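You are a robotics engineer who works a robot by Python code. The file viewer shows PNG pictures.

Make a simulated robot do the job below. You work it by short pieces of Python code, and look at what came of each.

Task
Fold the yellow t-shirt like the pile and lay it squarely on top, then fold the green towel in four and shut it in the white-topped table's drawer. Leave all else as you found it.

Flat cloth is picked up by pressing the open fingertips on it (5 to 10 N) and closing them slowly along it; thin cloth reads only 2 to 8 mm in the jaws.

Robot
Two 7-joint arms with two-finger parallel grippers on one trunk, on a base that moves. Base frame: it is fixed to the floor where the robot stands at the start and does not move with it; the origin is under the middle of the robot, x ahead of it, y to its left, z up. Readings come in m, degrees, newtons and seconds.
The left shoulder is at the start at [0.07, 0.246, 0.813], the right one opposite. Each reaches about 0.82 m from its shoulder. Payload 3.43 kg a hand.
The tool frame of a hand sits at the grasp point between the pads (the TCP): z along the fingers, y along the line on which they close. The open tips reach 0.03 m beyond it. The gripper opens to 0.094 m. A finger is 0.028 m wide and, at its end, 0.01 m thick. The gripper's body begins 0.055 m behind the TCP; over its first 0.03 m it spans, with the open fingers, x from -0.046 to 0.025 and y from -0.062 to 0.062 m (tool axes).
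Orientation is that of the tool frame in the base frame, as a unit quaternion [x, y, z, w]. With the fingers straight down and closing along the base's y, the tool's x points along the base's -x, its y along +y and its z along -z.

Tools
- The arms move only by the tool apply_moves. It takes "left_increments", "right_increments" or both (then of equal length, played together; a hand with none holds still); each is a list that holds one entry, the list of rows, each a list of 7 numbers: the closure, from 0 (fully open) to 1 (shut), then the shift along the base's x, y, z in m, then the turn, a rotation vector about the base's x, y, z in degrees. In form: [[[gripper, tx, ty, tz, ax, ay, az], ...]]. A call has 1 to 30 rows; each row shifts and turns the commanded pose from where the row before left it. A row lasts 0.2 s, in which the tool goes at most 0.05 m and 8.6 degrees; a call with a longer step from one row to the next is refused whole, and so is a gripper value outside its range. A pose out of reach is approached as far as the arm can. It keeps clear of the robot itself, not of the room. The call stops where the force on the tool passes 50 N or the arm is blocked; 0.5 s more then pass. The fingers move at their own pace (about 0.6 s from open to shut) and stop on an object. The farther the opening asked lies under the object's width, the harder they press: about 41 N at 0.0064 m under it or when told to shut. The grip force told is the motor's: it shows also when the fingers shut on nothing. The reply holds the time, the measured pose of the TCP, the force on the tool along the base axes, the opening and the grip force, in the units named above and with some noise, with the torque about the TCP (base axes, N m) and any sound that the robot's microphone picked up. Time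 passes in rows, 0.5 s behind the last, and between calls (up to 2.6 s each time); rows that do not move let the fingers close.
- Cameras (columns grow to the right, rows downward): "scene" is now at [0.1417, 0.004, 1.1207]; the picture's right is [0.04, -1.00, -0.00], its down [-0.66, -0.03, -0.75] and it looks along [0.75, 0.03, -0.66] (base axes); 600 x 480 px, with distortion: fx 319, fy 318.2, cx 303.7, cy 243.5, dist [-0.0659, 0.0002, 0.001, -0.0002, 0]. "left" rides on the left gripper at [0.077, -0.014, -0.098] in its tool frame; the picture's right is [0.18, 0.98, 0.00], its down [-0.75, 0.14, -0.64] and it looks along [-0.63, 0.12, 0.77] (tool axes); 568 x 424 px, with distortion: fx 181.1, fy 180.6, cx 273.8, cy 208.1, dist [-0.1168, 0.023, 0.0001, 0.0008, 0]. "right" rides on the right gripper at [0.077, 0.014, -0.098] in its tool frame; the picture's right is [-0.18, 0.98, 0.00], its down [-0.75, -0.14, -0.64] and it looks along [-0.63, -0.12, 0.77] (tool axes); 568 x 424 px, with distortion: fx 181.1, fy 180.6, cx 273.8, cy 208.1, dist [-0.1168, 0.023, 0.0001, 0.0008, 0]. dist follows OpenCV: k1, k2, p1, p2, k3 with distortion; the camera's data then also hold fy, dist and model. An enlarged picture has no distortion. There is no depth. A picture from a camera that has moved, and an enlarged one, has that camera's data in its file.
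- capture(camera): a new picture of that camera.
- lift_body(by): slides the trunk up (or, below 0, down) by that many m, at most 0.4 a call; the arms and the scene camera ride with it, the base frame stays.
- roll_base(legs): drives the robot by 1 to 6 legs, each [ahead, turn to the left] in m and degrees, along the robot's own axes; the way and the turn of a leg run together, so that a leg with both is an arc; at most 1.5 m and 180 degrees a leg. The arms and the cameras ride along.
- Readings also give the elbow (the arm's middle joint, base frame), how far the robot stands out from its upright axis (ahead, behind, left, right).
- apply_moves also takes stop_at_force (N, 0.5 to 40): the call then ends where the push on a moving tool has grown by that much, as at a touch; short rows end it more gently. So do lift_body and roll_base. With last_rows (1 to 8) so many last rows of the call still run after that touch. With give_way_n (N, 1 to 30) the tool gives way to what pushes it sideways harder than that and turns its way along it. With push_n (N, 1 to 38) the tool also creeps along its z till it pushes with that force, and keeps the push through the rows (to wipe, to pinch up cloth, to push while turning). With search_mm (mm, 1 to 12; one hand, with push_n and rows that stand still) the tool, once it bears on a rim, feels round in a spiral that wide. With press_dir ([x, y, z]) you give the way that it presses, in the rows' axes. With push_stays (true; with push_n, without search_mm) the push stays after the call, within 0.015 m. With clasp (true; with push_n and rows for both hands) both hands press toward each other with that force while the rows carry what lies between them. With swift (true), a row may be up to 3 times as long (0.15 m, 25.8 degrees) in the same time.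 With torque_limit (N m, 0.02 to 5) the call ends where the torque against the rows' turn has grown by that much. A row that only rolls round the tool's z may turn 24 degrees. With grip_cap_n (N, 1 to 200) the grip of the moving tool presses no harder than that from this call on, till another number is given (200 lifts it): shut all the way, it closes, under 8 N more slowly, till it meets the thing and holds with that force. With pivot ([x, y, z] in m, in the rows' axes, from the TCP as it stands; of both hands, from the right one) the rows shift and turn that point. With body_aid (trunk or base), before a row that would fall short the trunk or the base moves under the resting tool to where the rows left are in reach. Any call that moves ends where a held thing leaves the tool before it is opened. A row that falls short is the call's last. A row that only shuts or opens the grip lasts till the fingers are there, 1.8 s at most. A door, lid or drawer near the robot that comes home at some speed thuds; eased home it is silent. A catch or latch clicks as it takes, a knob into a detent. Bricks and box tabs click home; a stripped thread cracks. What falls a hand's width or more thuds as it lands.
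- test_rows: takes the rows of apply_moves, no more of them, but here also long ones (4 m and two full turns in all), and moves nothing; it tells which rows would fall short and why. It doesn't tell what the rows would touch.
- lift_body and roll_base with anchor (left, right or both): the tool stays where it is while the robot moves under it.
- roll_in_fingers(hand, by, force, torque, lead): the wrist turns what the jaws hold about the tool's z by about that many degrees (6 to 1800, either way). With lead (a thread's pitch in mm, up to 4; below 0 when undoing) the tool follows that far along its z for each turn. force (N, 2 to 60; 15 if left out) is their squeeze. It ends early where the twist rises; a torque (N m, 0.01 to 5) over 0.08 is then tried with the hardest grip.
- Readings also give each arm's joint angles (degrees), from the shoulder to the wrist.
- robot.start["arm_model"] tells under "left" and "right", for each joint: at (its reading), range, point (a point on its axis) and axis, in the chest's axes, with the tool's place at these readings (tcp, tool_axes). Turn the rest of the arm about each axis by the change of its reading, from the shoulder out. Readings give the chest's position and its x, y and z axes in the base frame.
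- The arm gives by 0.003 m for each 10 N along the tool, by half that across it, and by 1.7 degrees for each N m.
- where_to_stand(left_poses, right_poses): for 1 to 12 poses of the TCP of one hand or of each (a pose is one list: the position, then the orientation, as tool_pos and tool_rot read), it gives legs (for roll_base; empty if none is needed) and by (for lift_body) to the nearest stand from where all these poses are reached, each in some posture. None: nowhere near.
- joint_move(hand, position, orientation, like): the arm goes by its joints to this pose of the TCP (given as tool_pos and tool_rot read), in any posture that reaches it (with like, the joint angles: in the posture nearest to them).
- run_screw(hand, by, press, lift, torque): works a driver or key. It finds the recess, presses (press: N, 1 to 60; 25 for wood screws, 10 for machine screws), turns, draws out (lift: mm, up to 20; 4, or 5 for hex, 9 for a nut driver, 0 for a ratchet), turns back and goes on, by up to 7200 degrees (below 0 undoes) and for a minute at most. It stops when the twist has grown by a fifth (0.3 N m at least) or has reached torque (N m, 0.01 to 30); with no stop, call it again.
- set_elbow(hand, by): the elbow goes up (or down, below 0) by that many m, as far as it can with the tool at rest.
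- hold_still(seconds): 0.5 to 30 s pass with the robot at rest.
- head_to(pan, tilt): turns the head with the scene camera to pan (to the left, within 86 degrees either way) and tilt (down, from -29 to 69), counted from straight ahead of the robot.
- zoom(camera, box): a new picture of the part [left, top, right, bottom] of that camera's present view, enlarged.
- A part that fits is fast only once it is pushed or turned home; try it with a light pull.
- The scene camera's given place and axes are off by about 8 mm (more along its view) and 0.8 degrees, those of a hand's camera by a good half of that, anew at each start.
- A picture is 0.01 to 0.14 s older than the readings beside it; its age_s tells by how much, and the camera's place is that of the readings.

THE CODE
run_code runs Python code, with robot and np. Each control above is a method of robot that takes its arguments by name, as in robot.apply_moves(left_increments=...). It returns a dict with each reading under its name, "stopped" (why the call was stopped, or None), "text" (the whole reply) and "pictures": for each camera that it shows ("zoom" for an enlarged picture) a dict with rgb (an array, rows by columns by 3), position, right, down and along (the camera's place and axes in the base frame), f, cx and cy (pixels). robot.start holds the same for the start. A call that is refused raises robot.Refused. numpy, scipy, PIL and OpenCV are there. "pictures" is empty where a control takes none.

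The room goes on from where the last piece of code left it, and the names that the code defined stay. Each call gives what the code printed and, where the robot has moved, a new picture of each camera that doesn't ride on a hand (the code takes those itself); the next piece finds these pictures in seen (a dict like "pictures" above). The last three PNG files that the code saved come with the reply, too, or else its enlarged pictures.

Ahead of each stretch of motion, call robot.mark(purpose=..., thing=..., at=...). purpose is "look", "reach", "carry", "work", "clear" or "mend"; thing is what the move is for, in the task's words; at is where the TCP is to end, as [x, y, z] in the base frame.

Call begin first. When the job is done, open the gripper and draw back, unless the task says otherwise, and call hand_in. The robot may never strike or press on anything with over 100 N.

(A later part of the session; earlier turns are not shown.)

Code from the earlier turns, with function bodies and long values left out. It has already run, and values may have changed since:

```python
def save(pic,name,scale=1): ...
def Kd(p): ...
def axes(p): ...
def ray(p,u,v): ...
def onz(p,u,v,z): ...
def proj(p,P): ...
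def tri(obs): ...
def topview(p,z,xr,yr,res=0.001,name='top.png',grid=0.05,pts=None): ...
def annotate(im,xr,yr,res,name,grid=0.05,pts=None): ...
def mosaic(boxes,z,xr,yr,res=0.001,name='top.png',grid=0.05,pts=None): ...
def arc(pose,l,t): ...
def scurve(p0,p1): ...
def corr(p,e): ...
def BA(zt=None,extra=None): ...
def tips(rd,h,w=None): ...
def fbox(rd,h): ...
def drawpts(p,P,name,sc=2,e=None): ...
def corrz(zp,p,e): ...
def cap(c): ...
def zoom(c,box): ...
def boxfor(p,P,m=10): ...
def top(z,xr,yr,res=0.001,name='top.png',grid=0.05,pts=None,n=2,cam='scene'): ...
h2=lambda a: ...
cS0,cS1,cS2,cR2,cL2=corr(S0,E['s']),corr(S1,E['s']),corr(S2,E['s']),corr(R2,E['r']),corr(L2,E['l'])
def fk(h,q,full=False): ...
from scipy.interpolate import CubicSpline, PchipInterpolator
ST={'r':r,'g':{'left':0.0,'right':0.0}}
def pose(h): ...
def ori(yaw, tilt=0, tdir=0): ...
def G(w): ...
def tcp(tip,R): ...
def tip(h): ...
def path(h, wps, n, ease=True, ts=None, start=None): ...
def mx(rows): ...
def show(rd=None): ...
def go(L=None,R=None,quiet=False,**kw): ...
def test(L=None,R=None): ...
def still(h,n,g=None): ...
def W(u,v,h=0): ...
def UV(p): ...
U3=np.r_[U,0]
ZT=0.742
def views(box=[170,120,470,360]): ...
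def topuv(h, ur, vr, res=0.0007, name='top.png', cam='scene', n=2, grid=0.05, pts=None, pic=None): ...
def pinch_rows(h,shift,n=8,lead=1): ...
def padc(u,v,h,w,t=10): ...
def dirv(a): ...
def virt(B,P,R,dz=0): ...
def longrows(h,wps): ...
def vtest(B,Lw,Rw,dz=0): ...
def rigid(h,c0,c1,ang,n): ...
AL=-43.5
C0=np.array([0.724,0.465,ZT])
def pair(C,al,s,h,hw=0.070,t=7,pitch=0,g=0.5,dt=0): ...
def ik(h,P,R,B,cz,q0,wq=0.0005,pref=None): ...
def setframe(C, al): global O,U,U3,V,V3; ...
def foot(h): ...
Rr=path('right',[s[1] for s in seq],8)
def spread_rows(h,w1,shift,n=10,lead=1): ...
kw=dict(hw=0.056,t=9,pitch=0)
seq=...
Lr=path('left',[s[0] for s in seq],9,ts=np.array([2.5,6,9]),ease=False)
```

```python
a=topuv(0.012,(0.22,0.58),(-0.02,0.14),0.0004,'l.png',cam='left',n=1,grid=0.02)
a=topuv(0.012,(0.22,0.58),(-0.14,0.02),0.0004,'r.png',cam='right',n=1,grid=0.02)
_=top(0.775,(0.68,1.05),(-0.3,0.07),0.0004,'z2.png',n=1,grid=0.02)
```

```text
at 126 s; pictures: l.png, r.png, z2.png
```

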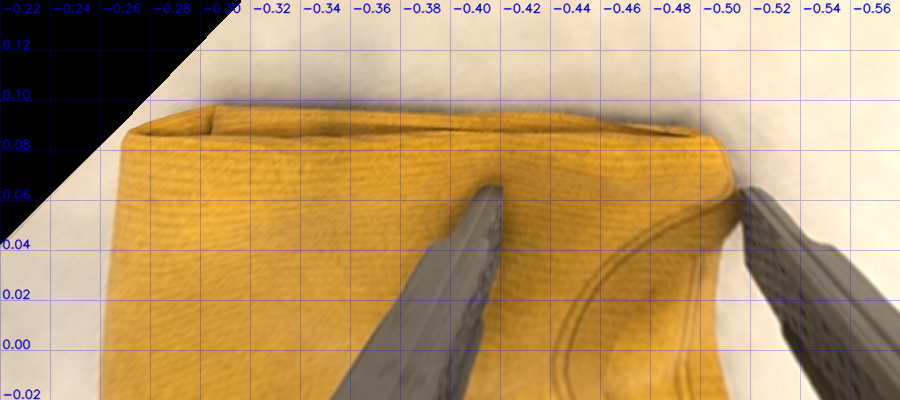

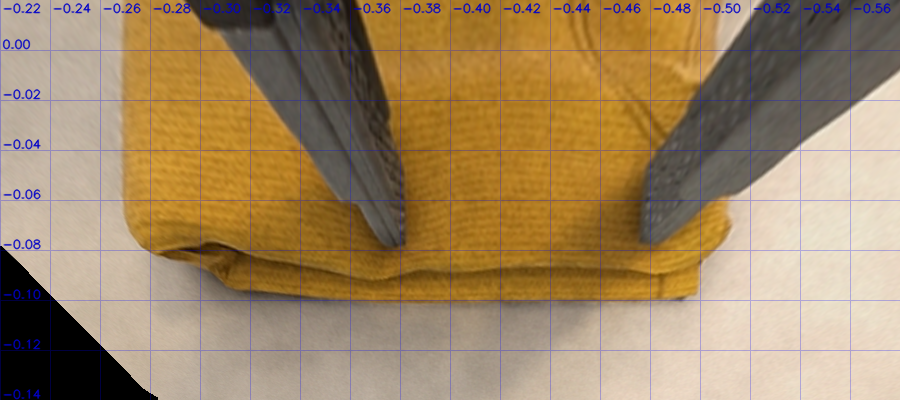

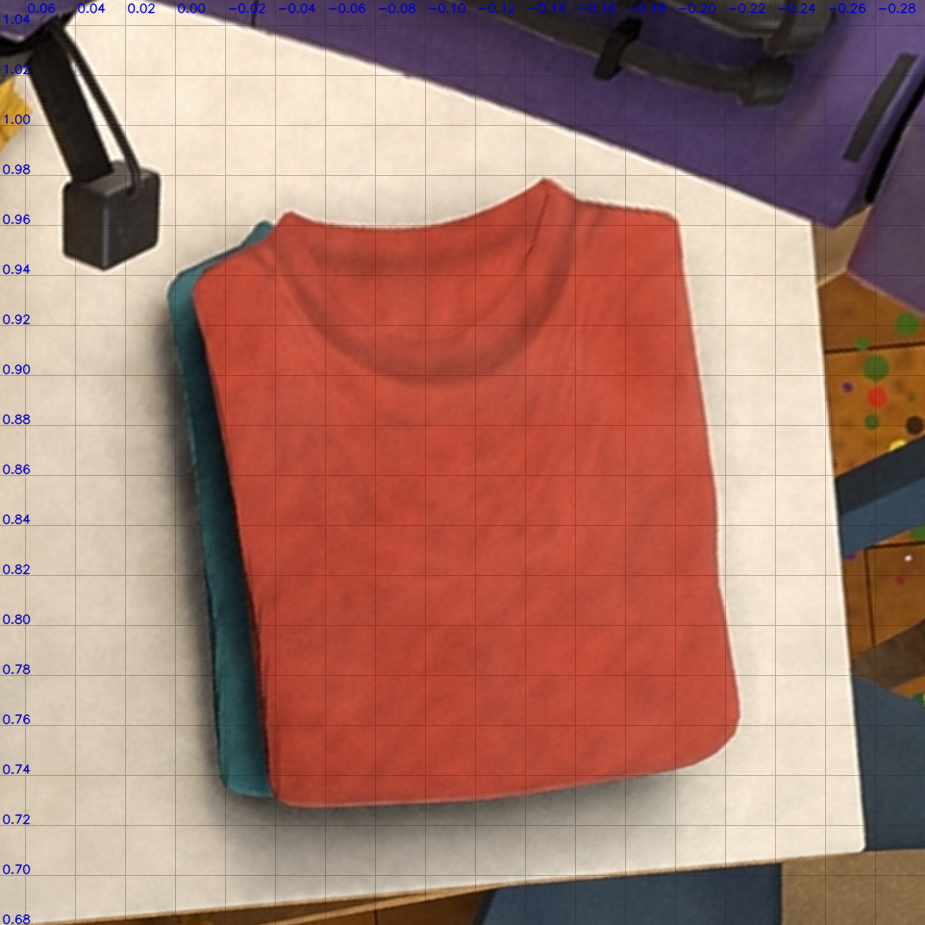

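```python
PC=np.array([0.730,-0.128]); PA=7.0
kw=dict(hw=0.068,t=10,dt=-0.003)
seq=[pair(C0,AL,0.452,0.012,**kw),pair(C0,AL,0.40,0.12,**kw),pair((0.90,0.10),-18,0,0.21,hw=0.068,t=10,pitch=-5),pair(PC,PA,0.008,0.215,hw=0.068,t=10,pitch=-15),pair(PC,PA,0.07,0.17,hw=0.068,t=10,pitch=-10),pair(PC,PA,0.154,0.05,hw=0.068,t=10),pair(PC,PA,0.185,0.045,hw=0.068,t=10)]
B=ST['r']['robot x, y, heading']
vtest(B,[s[0] for s in seq],[s[1] for s in seq])
for i,h in enumerate(('left','right')):
    q=np.array(ST['r'][h+'_joint angles'])
    for s in seq:
        q,e,el=ik(h,s[i][0],s[i][1],B,1.084,q,pref=15); print(' ',h,q,e,el)
```

```text
every row is in reach
  left [120.  17.  20.  85. -11. -50. -80.] 0.0 [0.954 0.41  1.192]
  left [144.  15.  11. 103.   2. -54. -84.] 0.0 [0.891 0.435 1.287]
  left [160.  14.  29. 118.   2. -59. -34.] 0.0 [0.823 0.452 1.336]
  left [114.  -4.  84.  90. -36. -78.  55.] 0.0 [0.906 0.295 1.193]
  left [ 99.   1.  88.  91. -51. -89.  58.] 0.0 [0.937 0.307 1.124]
  left [ 80.   4.  88.  87. -76. -93.  53.] 0.0 [0.945 0.323 1.027]
  left [ 78.   6.  90.  84. -77. -93.  48.] 0.0 [0.948 0.332 1.019]
  right [ 82.  11.  81.  81. -73. -81.  22.] 0.0 [ 0.727 -0.139  1.035]
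  right [ 92.  13.  87.  94. -62. -93.  37.] 0.0 [ 0.725 -0.148  1.087]
  right [147.  18.  42. 108.  -8. -69. -31.] 0.0 [ 0.606 -0.131  1.301]
  right [163.  16.  -2. 110.   8. -85. -93.] 0.0 [ 0.543 -0.113  1.336]
  right [152.  15.   3. 103.   8. -75. -96.] 0.0 [ 0.59  -0.128  1.311]
  right [ 130.   15.    9.   92.    2.  -53. -104.] 0.0 [ 0.661 -0.157  1.236]
  right [125.  15.  14.  84.  -1. -57. -99.] 0.0 [ 0.675 -0.16   1.214]
at 126 s; pictures: scene
```

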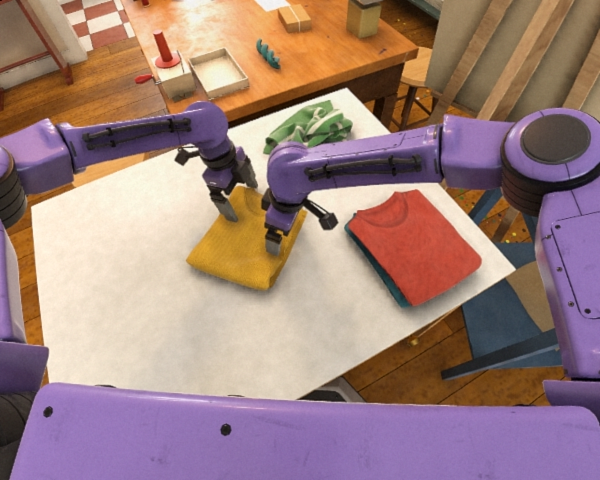

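```python
w_=0.06
kw=dict(hw=0.067,t=10,dt=-0.003)
robot.mark(purpose='reach',thing='yellow t-shirt',at=list(map(float,tcp(*pair(C0,AL,0.43,0.011,**kw)[0][:2]))))
b=pair(C0,AL,0.451,0.03,g=G(w_),**kw); c=pair(C0,AL,0.451,0.016,g=G(w_),**kw)
up=lambda h,d:(tip(h)+[0,0,d],pose(h)[1],ST['g'][h])
go(path('left',[up('left',0.016),b[0],c[0]],7,ts=np.array([2,5,7]),ease=False),path('right',[up('right',0.016),b[1],c[1]],7,ts=np.array([2,5,7]),ease=False),quiet=True)
go(still('left',7),still('right',7),push_n=8)
S5=cap('scene'); save(S5,'s.png',2)
save(zoom('left',[170,90,410,250]),'l.png',1.5);save(zoom('right',[150,90,390,250]),'r.png',1.5)
```

```text
t 129.5 stopped: None
left tip [1.0947 0.2002 0.7517] F [1.0, 1.1, 5.2] w 0.0598 gf 0.0 q [98.0, 39.7, 59.9, 86.0, -50.9, -72.8, -49.5] elb [0.98, 0.502, 1.101]
right tip [1.0041 0.1045 0.7513] F [-0.4, -0.5, 7.1] w 0.0594 gf 0.1 q [97.7, 6.0, 61.4, 81.6, -60.2, -63.1, 15.9] elb [0.743, -0.119, 1.108]
base [0.5208, 0.2589, -25.3] chest z 1.0828
>> left joints allow a turn about the tool's z of: [130.0, -290.0]
>> right joints allow a turn about the tool's z of: [190.0, -190.0]
>> stops so far: 1
at 130 s; pictures: scene, s.png, l.png, r.png
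```

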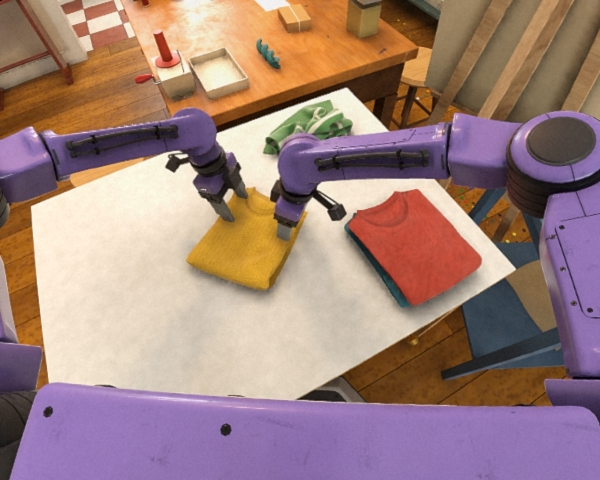

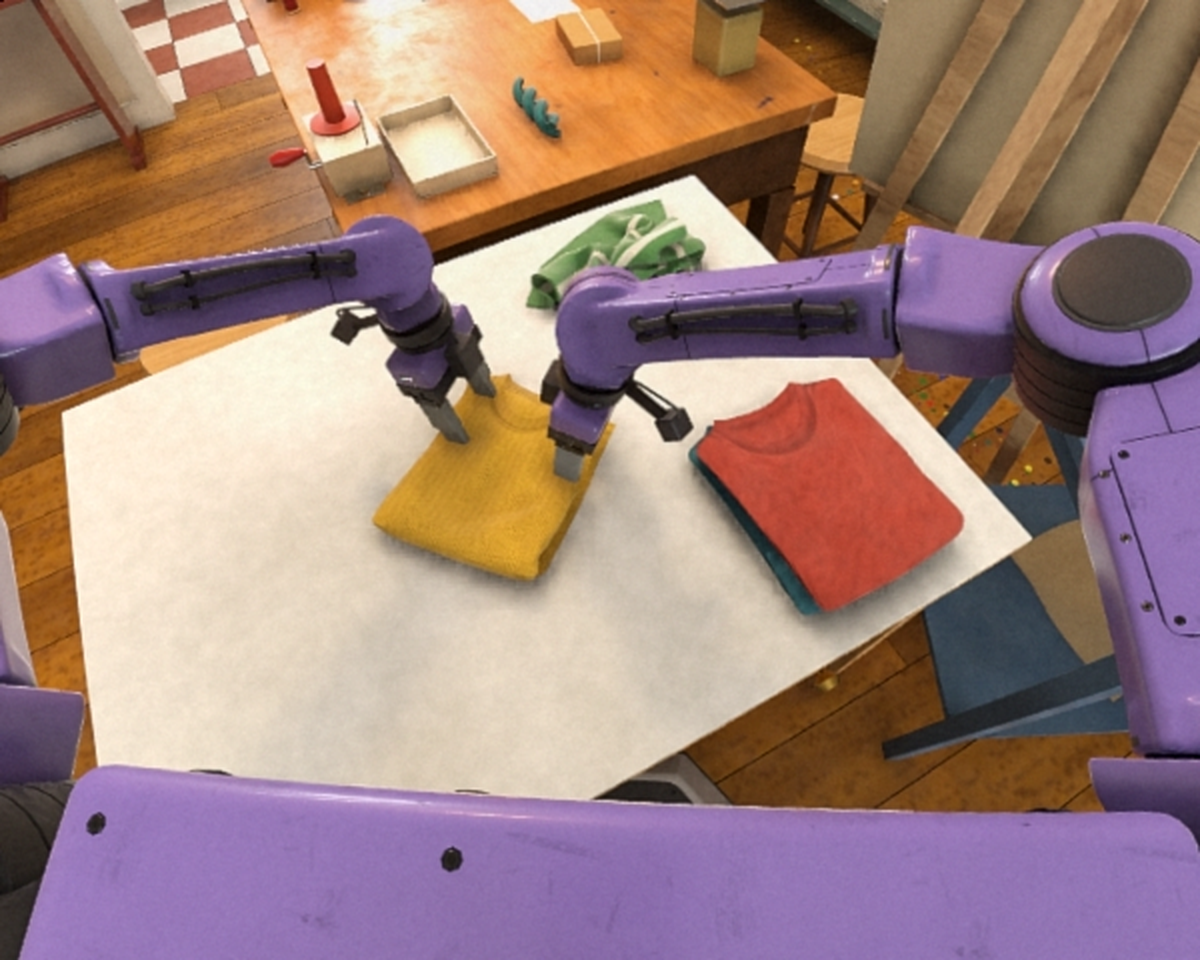

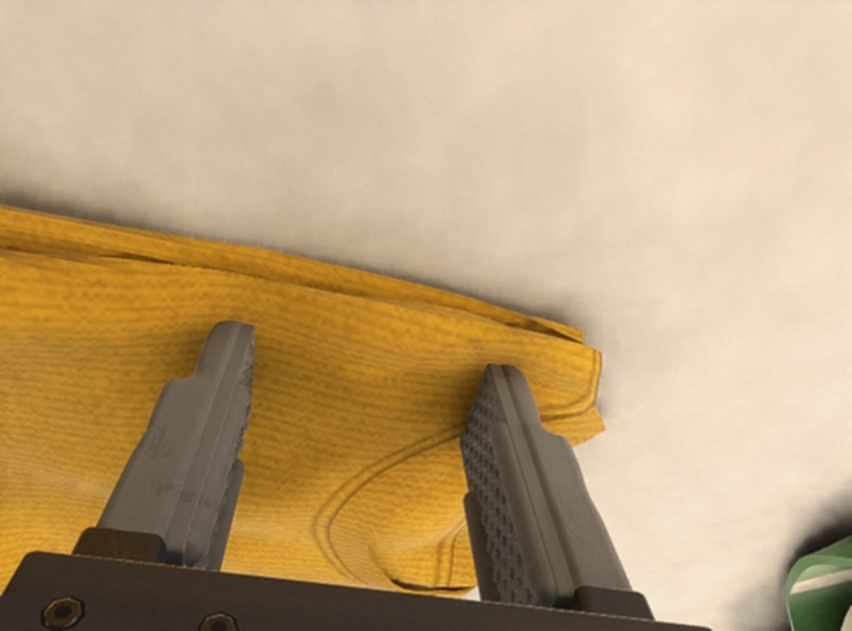

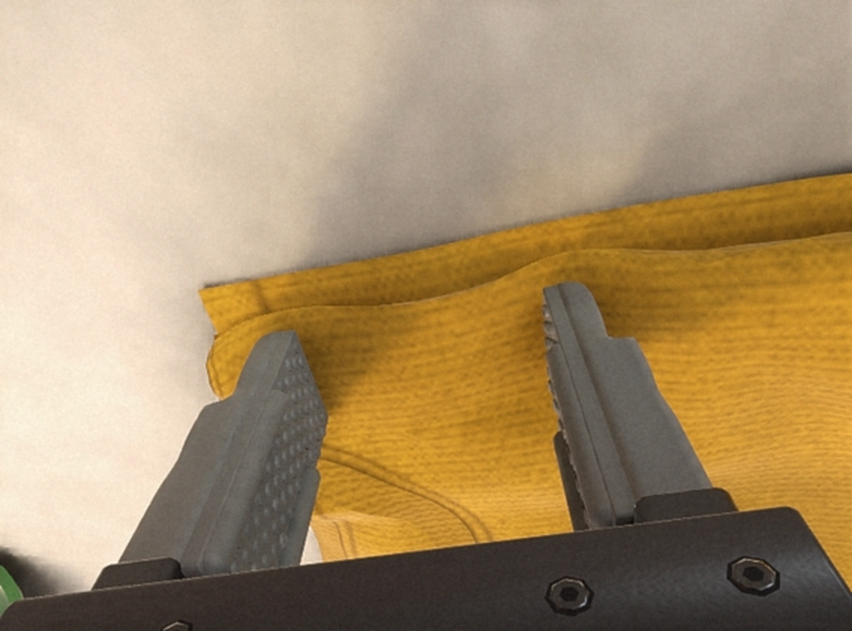

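```python
def plane(p,a,b):
    o,r1=ray(p,*h2(a)); _,r2=ray(p,*h2(b)); n=np.cross(r1,r2); n/=np.linalg.norm(n); return n,n@o
pl=[plane(S5,(965,230),(1115,0)),plane(cS1,(848,250),(985,0)),plane(cS0,(880,340),(1040,0))]
for z_ in(0,0.75,0.95,1.2):
    A=np.array([p[0] for p in pl]); b=np.array([p[1] for p in pl]); print('easel leg',z_,np.linalg.lstsq(A[:,:2],b-A[:,2]*z_,rcond=None)[0])
go(pinch_rows('left',-U3*0.022,n=9),pinch_rows('right',-U3*0.022,n=9),push_n=8)
if min(ST['r']['left_grip_width'],ST['r']['right_grip_width'])>0.011:
    robot.mark(purpose='carry',thing='yellow t-shirt',at=list(map(float,tcp(*pair(PC,PA,0.154,0.05)[0][:2]))))
    b=pair(C0,AL,0.415,0.07,g=1,**kw)
    go(path('left',[b[0]],6),path('right',[b[1]],6))
save(zoom('left',[130,70,410,250]),'l.png',1.5);save(zoom('right',[150,70,430,250]),'r.png',1.5); save(zoom('scene',[170,160,330,310]),'s.png',2)
```

```text
easel leg 0 [ 1.0451 -0.2621]
easel leg 0.75 [ 1.0435 -0.3864]
easel leg 0.95 [ 1.0431 -0.4196]
easel leg 1.2 [ 1.0426 -0.4611]
t 132.2 stopped: None
left tip [1.0787 0.2134 0.7523] F [1.7, -2.5, 10.2] w 0.0097 gf 39.5 q [99.9, 43.3, 58.2, 92.2, -53.4, -70.9, -47.7] elb [0.976, 0.52, 1.107]
right tip [0.9894 0.1193 0.7524] F [2.1, -0.3, 9.2] w 0.0092 gf 41.0 q [99.7, 5.3, 60.1, 85.7, -61.7, -60.9, 20.1] elb [0.744, -0.116, 1.117]
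base [0.5208, 0.2589, -25.3] chest z 1.0827
>> left joints allow a turn about the tool's z of: [130.0, -290.0]
>> right joints allow a turn about the tool's z of: [190.0, -200.0]
>> stops so far: 1
at 133 s; pictures: scene, l.png, r.png, s.png
```

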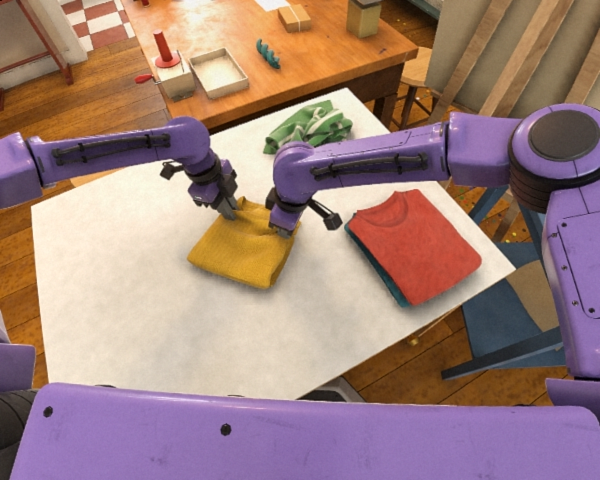

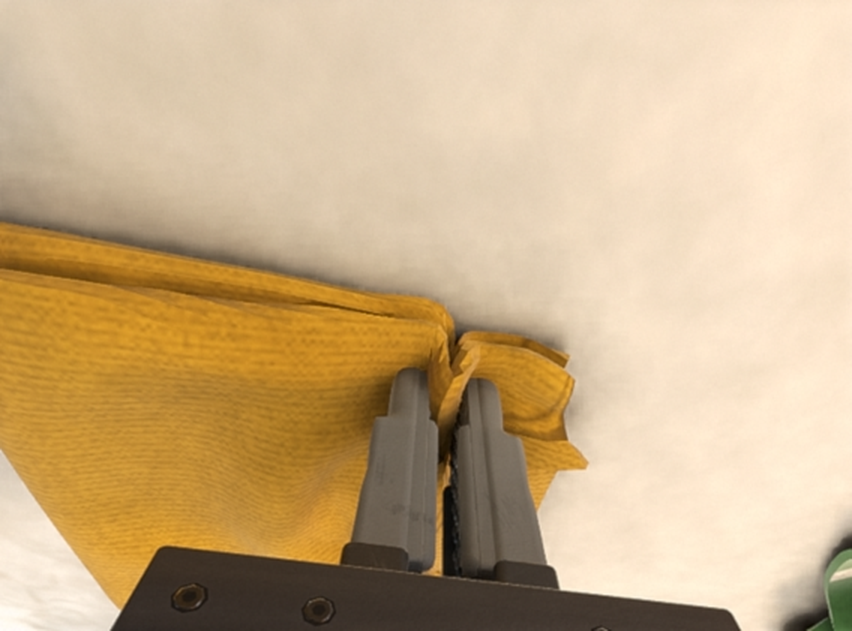

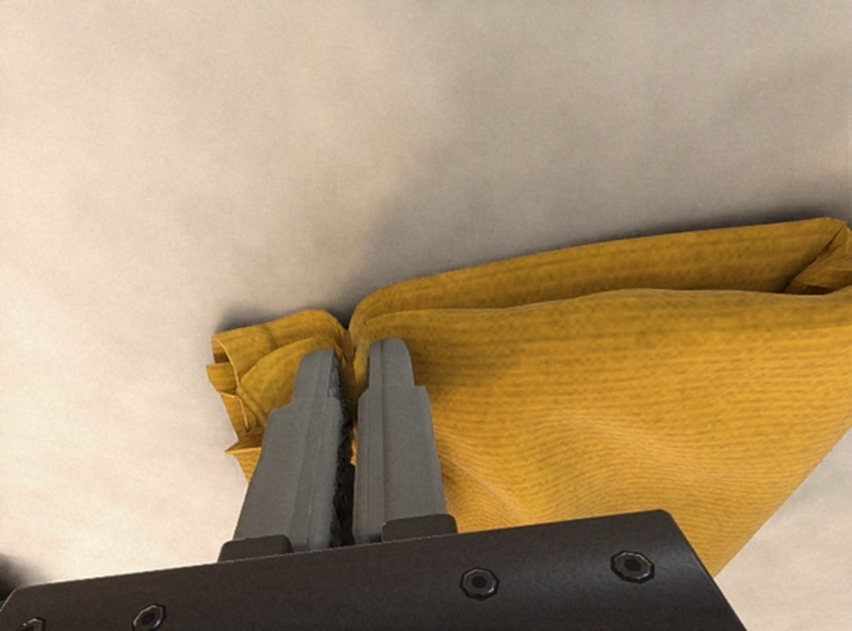

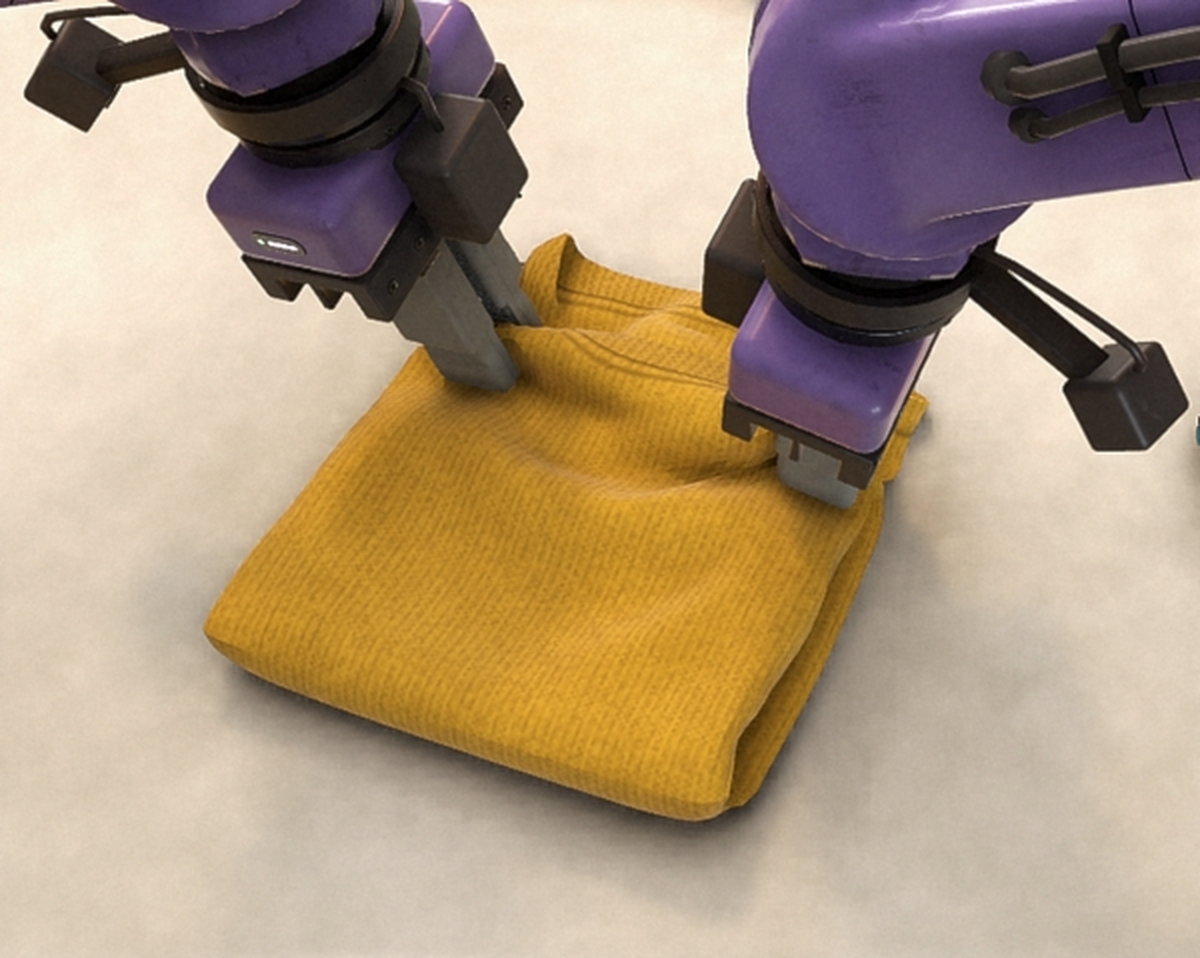

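```python
robot.mark(purpose='carry',thing='yellow t-shirt',at=list(map(float,tcp(*pair(PC,PA,0.154,0.05)[0][:2]))))
b=pair(C0,AL,0.418,0.065,g=1,**kw)
go(path('left',[b[0]],6),path('right',[b[1]],6))
save(zoom('left',[130,70,410,250]),'l.png',1.5);save(zoom('right',[150,70,430,250]),'r.png',1.5); save(zoom('scene',[170,160,330,310]),'s.png',2)
```

```text
t 134.3 stopped: None
left tip [1.0706 0.2252 0.8029] F [-0.7, -0.7, -0.3] w 0.0094 gf 38.5 q [107.5, 46.9, 57.4, 97.7, -48.3, -77.2, -44.5] elb [0.967, 0.54, 1.133]
right tip [0.9783 0.1271 0.803 ] F [0.9, 1.9, -1.0] w 0.0088 gf 41.4 q [105.8, 7.0, 63.0, 90.4, -55.8, -66.0, 22.8] elb [0.735, -0.12, 1.149]
base [0.5208, 0.2589, -25.3] chest z 1.0829
>> left joints allow a turn about the tool's z of: [140.0, -290.0]
>> right joints allow a turn about the tool's z of: [190.0, -210.0]
>> stops so far: 1
at 135 s; pictures: scene, l.png, r.png, s.png
```

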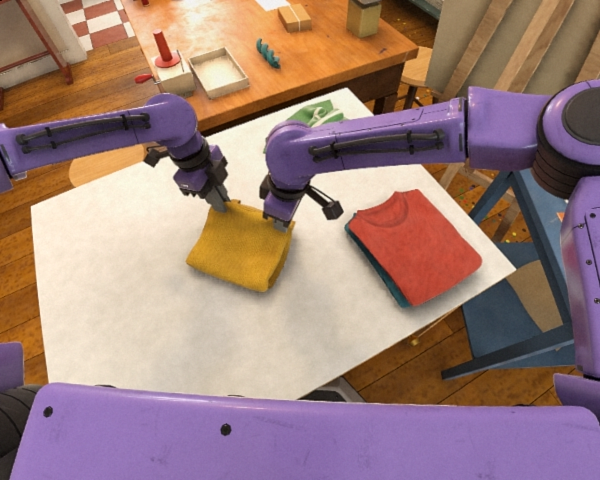

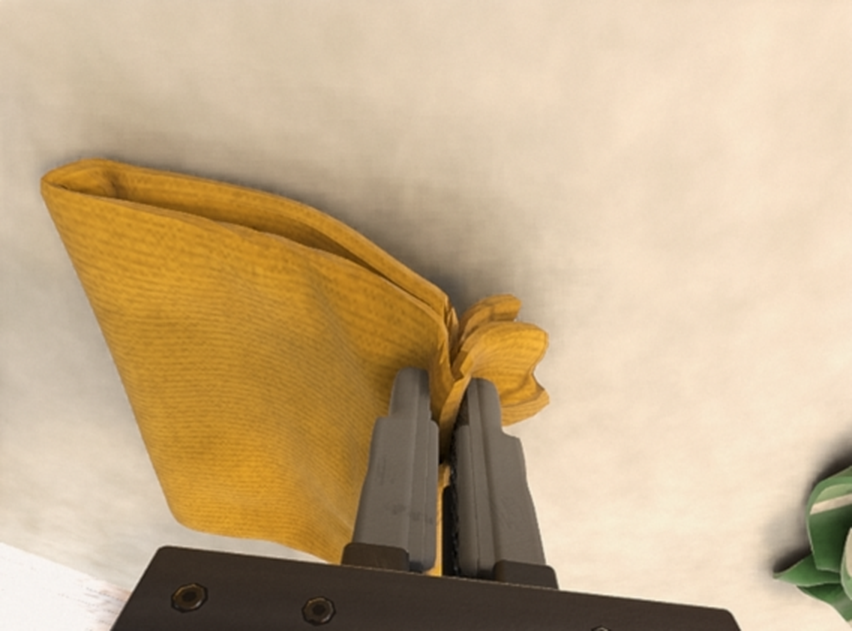

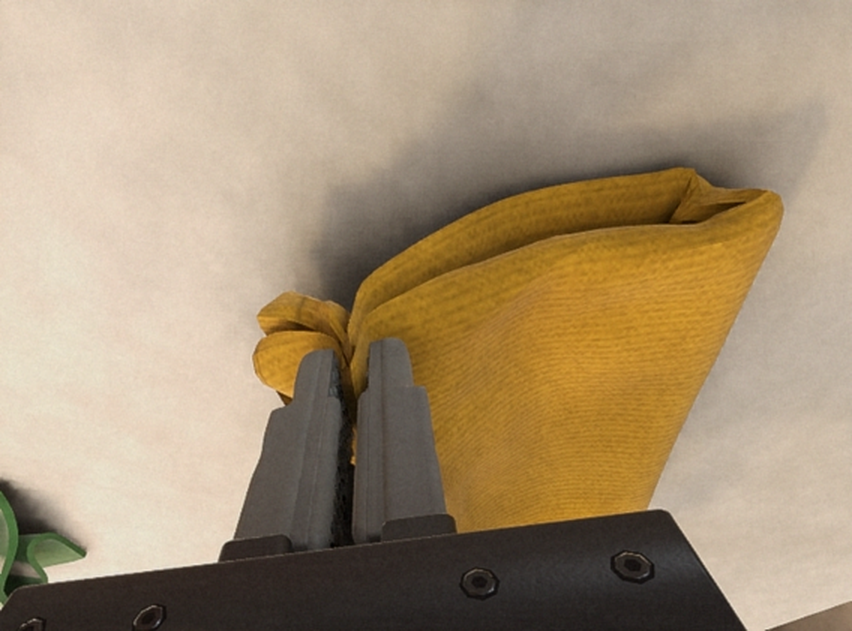

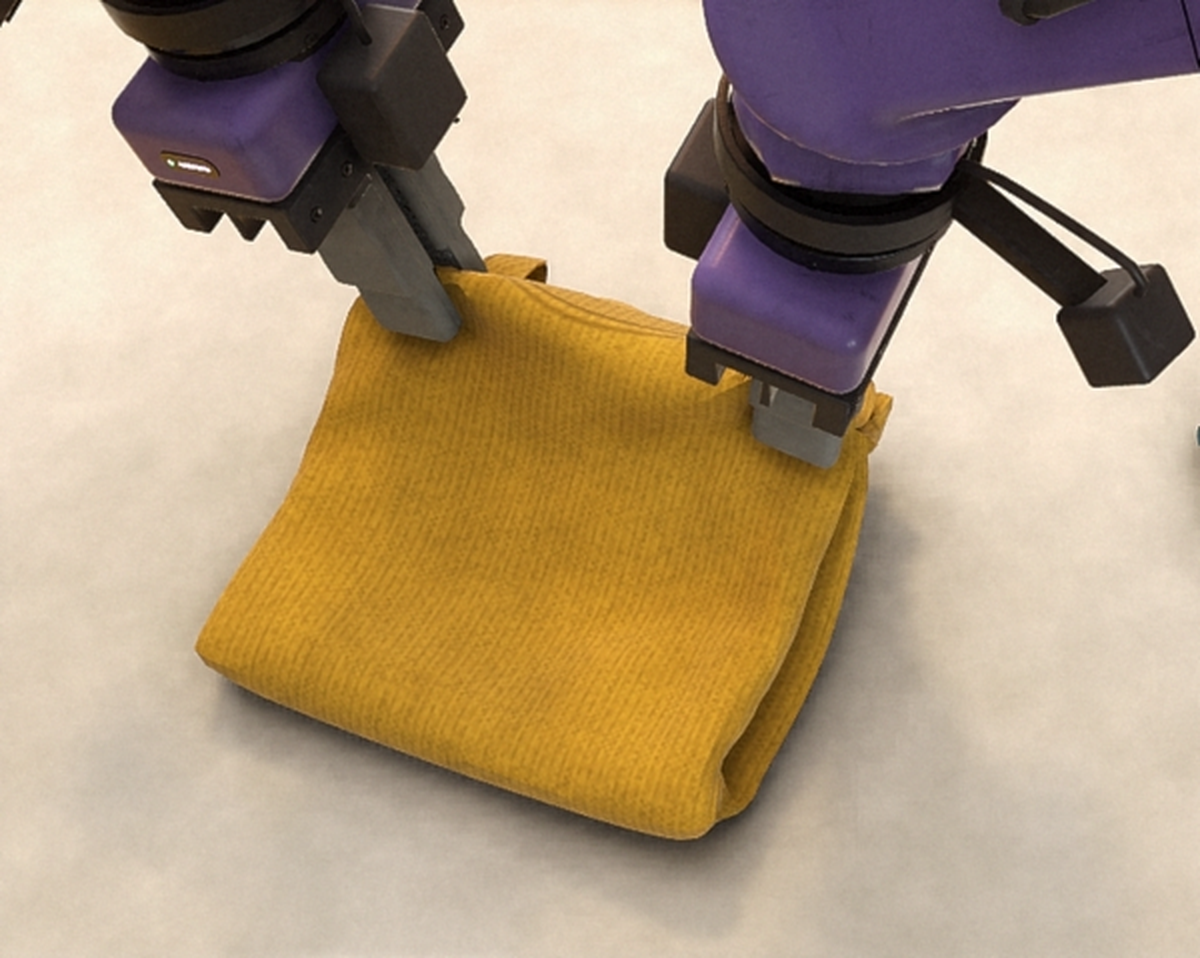

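```python
def pairpath(keys,n,ts=None,g=1):
    # keys: (cx,cy,h,al,pitch,hw,t); first key is the present state
    K=np.array(keys,float)
    if ts is None: d=np.linalg.norm(np.diff(K[:,:3],axis=0),axis=1)+np.abs(np.diff(K[:,3]))*0.001; ts=np.r_[0,np.cumsum(d)]
    ts=np.array(ts,float)/ts[-1]
    v=np.minimum(1,np.minimum(np.arange(n)+0.7,n-np.arange(n)-0.3)/min(4,max(1,n/4))); s=np.clip(np.r_[0,np.cumsum(v)]/v.sum(),0,1)
    Q=PchipInterpolator(ts,K)(s); out=[]
    for i,h in enumerate(('left','right')):
        p,R=pose(h); rows=[]
        for k,q in enumerate(Q[1:]):
            P,Rn,_=pair(q[:2],q[3],0,q[2],hw=q[5],t=q[6],pitch=q[4])[i]; T=tcp(P,Rn)
            rows.append([g,*map(float,T-p),*map(float,np.degrees((Rn*R.inv()).as_rotvec()))]); p,R=T,Rn
        out.append(rows)
    return out
def pp(s,t=0): return PC+dirv(PA)[:2]*s+dirv(PA+90)[:2]*t
mid=(tip('left')+tip('right'))/2; print(np.linalg.norm(tip('left')-tip('right'))/2)
HW=0.0672
keys=[(*mid[:2],mid[2]-ZT,AL,0,HW,10),(0.965,0.20,0.15,AL+4,0,HW,10),(0.88,0.12,0.215,-22,-5,HW,10),(0.79,-0.04,0.228,0,-8,HW,10),(*pp(0.022),0.222,PA,-8,HW,10)]
Lr,Rr=pairpath(keys,28); test(Lr,Rr)
```

```text
0.06733955540453758
L (np.float64(0.0239), np.float64(3.36))
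R (np.float64(0.0228), np.float64(3.36))
every row is in reach
at 138 s; pictures: scene
```

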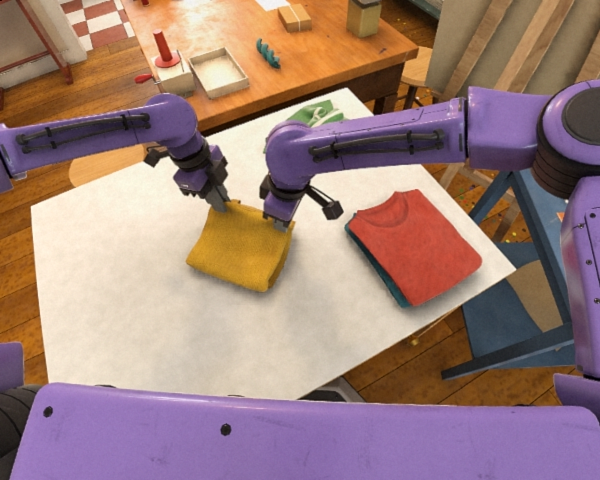

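```python
Lr,Rr=pairpath(keys[:3],14)
go(Lr,Rr)
save(cap('left'),'l.png',1.5);save(cap('right'),'r.png',1.5); save(zoom('scene',[170,140,430,380]),'s.png',2)
```

```text
t 141.6 stopped: None
left tip [0.9051 0.1824 0.9566] F [-0.1, -0.7, 0.3] w 0.0092 gf 37.1 q [133.7, 43.3, 61.0, 122.2, -29.5, -82.8, 2.5] elb [0.928, 0.542, 1.23]
right tip [0.855  0.0578 0.9565] F [0.5, 2.0, -0.3] w 0.0086 gf 40.0 q [121.3, 35.9, 73.4, 115.3, -31.7, -88.6, 5.4] elb [0.618, -0.218, 1.2059]
base [0.5208, 0.2589, -25.3] chest z 1.0826
>> left joints allow a turn about the tool's z of: [240.0, -220.0]
>> right joints allow a turn about the tool's z of: [230.0, -230.0]
>> stops so far: 1
at 143 s; pictures: scene, l.png, r.png, s.png
```

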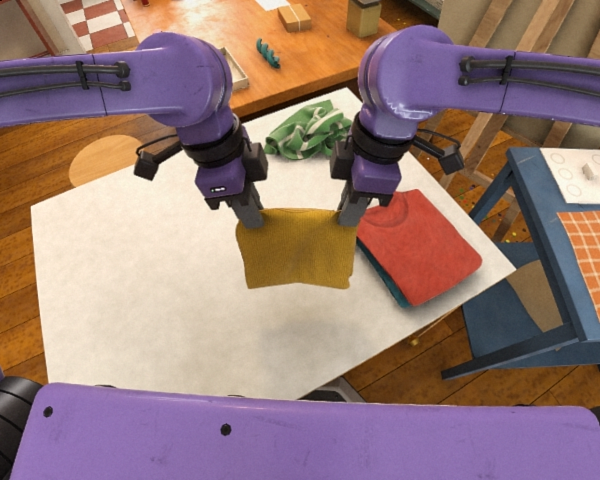

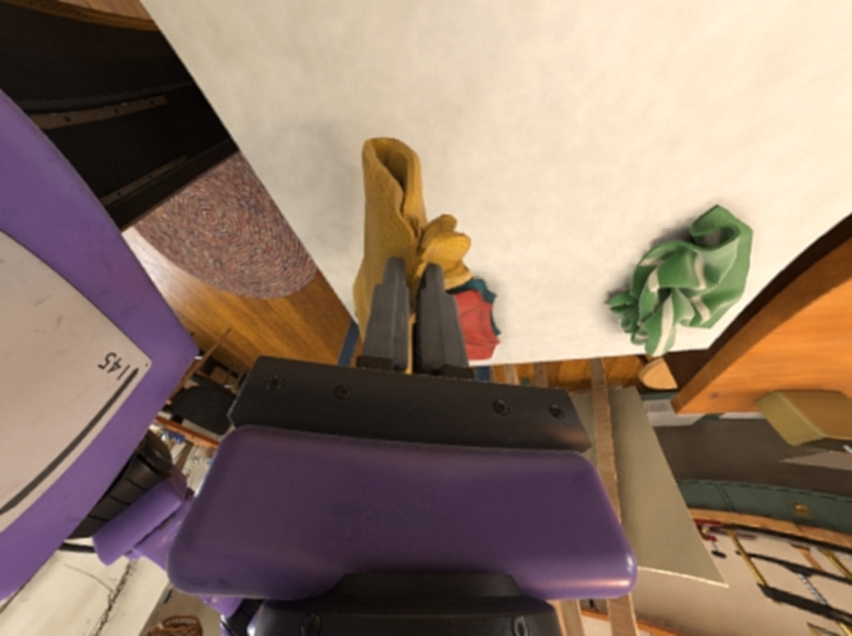

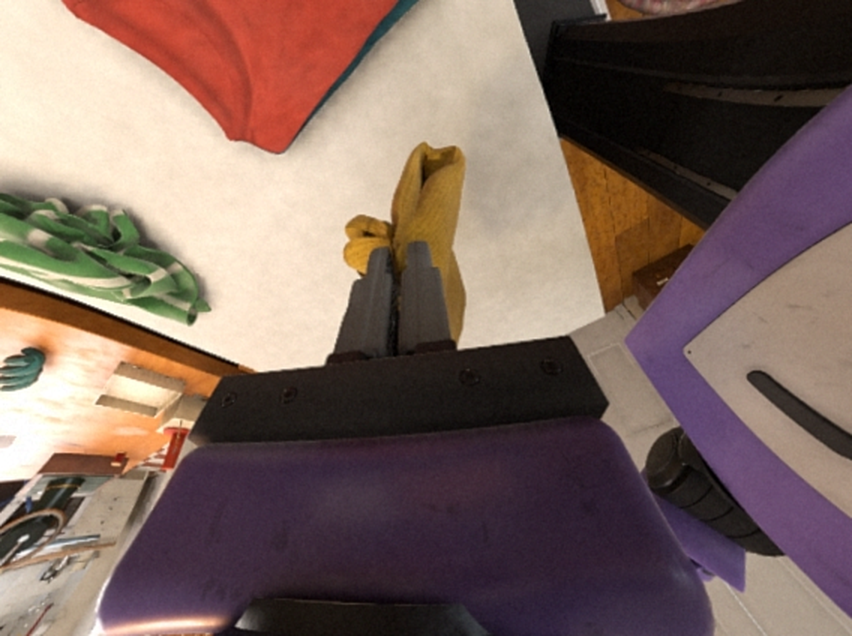

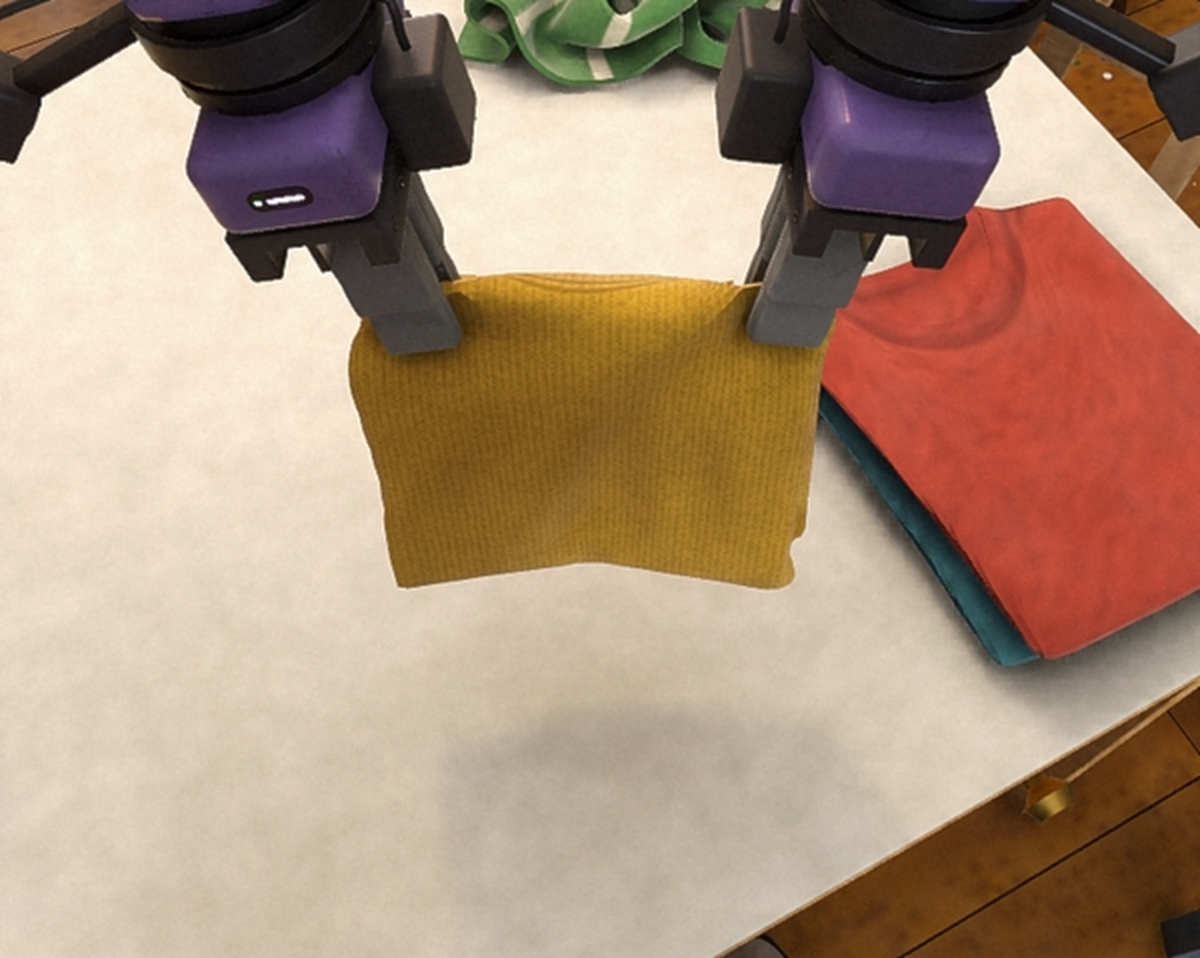

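```python
Zs=zoom('scene',[170,140,430,380]); Lc=cap('left'); Rc=cap('right')
h15=lambda a:((a[0]+.5)/1.5-.5,(a[1]+.5)/1.5-.5)
bl=tri([(Zs,*h2((400,586))),(Lc,*h15((367,141)))]); br=tri([(Zs,*h2((788,583))),(Rc,*h15((459,149)))]); print(bl,br)
mid=(tip('left')+tip('right'))/2
for b in(bl[0],br[0]): print((b-mid)@dirv(-22),(b-mid)@dirv(68),(b-mid)[2])
```

```text
(array([0.8604, 0.2294, 0.8327]), [5.169494751276319e-07, 5.169494750705564e-07]) (array([0.7948, 0.07  , 0.8326]), [0.0005944275981093515, 0.0005944275981091212])
-0.05915032450092513 0.09399869778626174 -0.12381437978193854
-0.06032601385009245 -0.0784061074412918 -0.12397694199947618
at 146 s; pictures: 274_zoom.png
```

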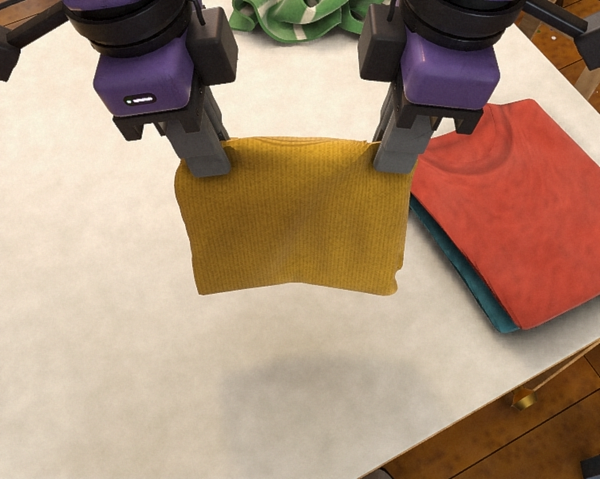

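```python
keys=[(*mid[:2],mid[2]-ZT,-22,-5,HW,10),(0.835,0.0,0.215,-6,-3,HW,10),(*pp(0.066),0.195,PA,0,HW,10)]
Lr,Rr=pairpath(keys,17); test(Lr,Rr)
go(Lr,Rr)
save(cap('left'),'l.png',1.5);save(cap('right'),'r.png',1.5); Zs=zoom('scene',[320,160,520,330]); save(Zs,'s.png',2)
```

```text
L (np.float64(0.0205), np.float64(2.42))
R (np.float64(0.0188), np.float64(2.42))
every row is in reach
t 151.2 stopped: None
left tip [ 0.7877 -0.0535  0.9369] F [0.5, -0.4, 0.7] w 0.0088 gf 36.5 q [134.8, -10.8, 65.9, 90.2, -26.9, -66.3, 42.0] elb [0.846, 0.293, 1.271]
right tip [ 0.8029 -0.1869  0.937 ] F [-0.2, 1.3, 0.0] w 0.0079 gf 38.2 q [116.4, 69.8, 71.7, 110.6, -33.1, -112.1, -45.9] elb [0.477, -0.278, 1.131]
base [0.5208, 0.2589, -25.3] chest z 1.083
>> left joints allow a turn about the tool's z of: [270.0, -30.0]
>> right joints allow a turn about the tool's z of: [300.0, -130.0]
>> stops so far: 1
at 152 s; pictures: scene, l.png, r.png, s.png
```

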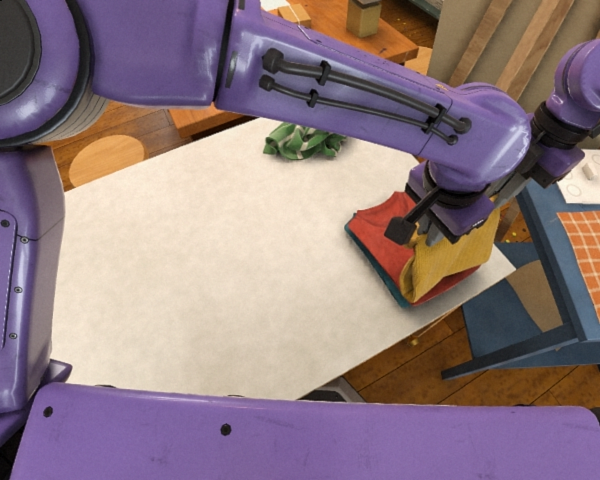

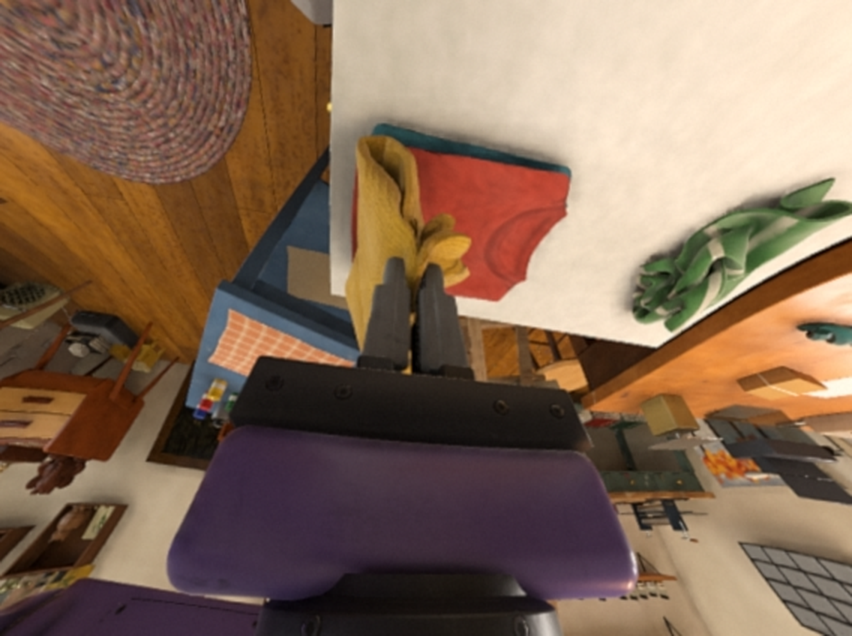

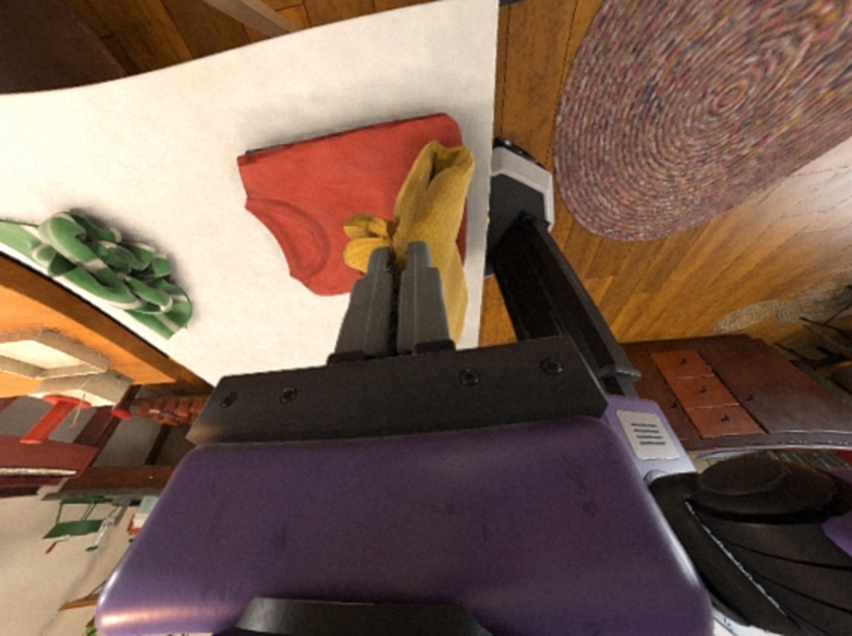

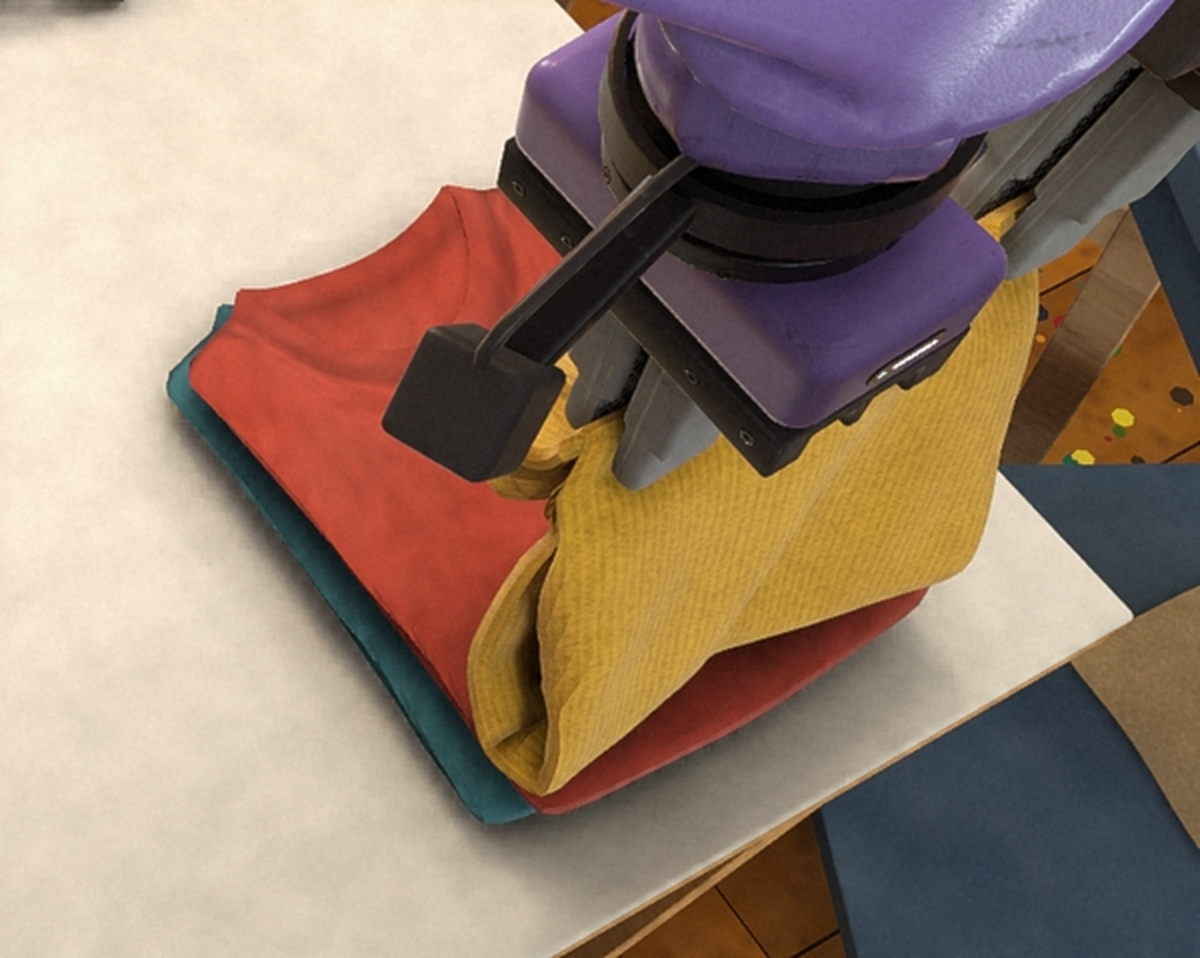

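```python
Lc=cap('left'); bl=tri([(Zs,*h2((545,795))),(Lc,*h15((359,141)))]); setframe(PC,PA); print(bl,UV(bl[0]))
keys=[(*pp(0.066),0.195,PA,0,HW,10),(*pp(0.069),0.176,PA,2,HW,10),(*pp(0.108),0.14,PA,8,HW,10),(*pp(0.148),0.09,PA,15,HW,10),(*pp(0.158),0.07,PA,15,HW,10)]
Lr,Rr=pairpath(keys,16); test(Lr,Rr)
go(Lr,Rr)
save(zoom('left',[100,60,420,260]),'l.png',1.6);save(zoom('right',[140,60,460,260]),'r.png',1.6); Zs=zoom('scene',[320,160,520,330]); save(Zs,'s.png',2)
```

```text
(array([ 0.7298, -0.0341,  0.8043]), [0.0018258775695632749, 0.0018258775695631255]) [0.0113 0.0933]
L (np.float64(0.0133), np.float64(1.82))
R (np.float64(0.0133), np.float64(1.82))
every row is in reach
t 158.6 stopped: None
left tip [ 0.8783 -0.0422  0.8125] F [0.3, -0.7, 1.8] w 0.0086 gf 34.6 q [121.6, -15.3, 53.6, 89.5, -56.6, -59.4, 51.3] elb [0.87, 0.261, 1.212]
right tip [ 0.8946 -0.1756  0.8129] F [-0.7, 1.7, 0.8] w 0.0077 gf 37.1 q [95.7, 62.9, 73.4, 104.1, -61.0, -73.3, -65.2] elb [0.521, -0.28, 1.091]
base [0.5208, 0.2589, -25.3] chest z 1.0834
>> left joints allow a turn about the tool's z of: [230.0, -30.0]
>> right joints allow a turn about the tool's z of: [330.0, -110.0]
>> stops so far: 1
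at 160 s; pictures: scene, l.png, r.png, s.png
```

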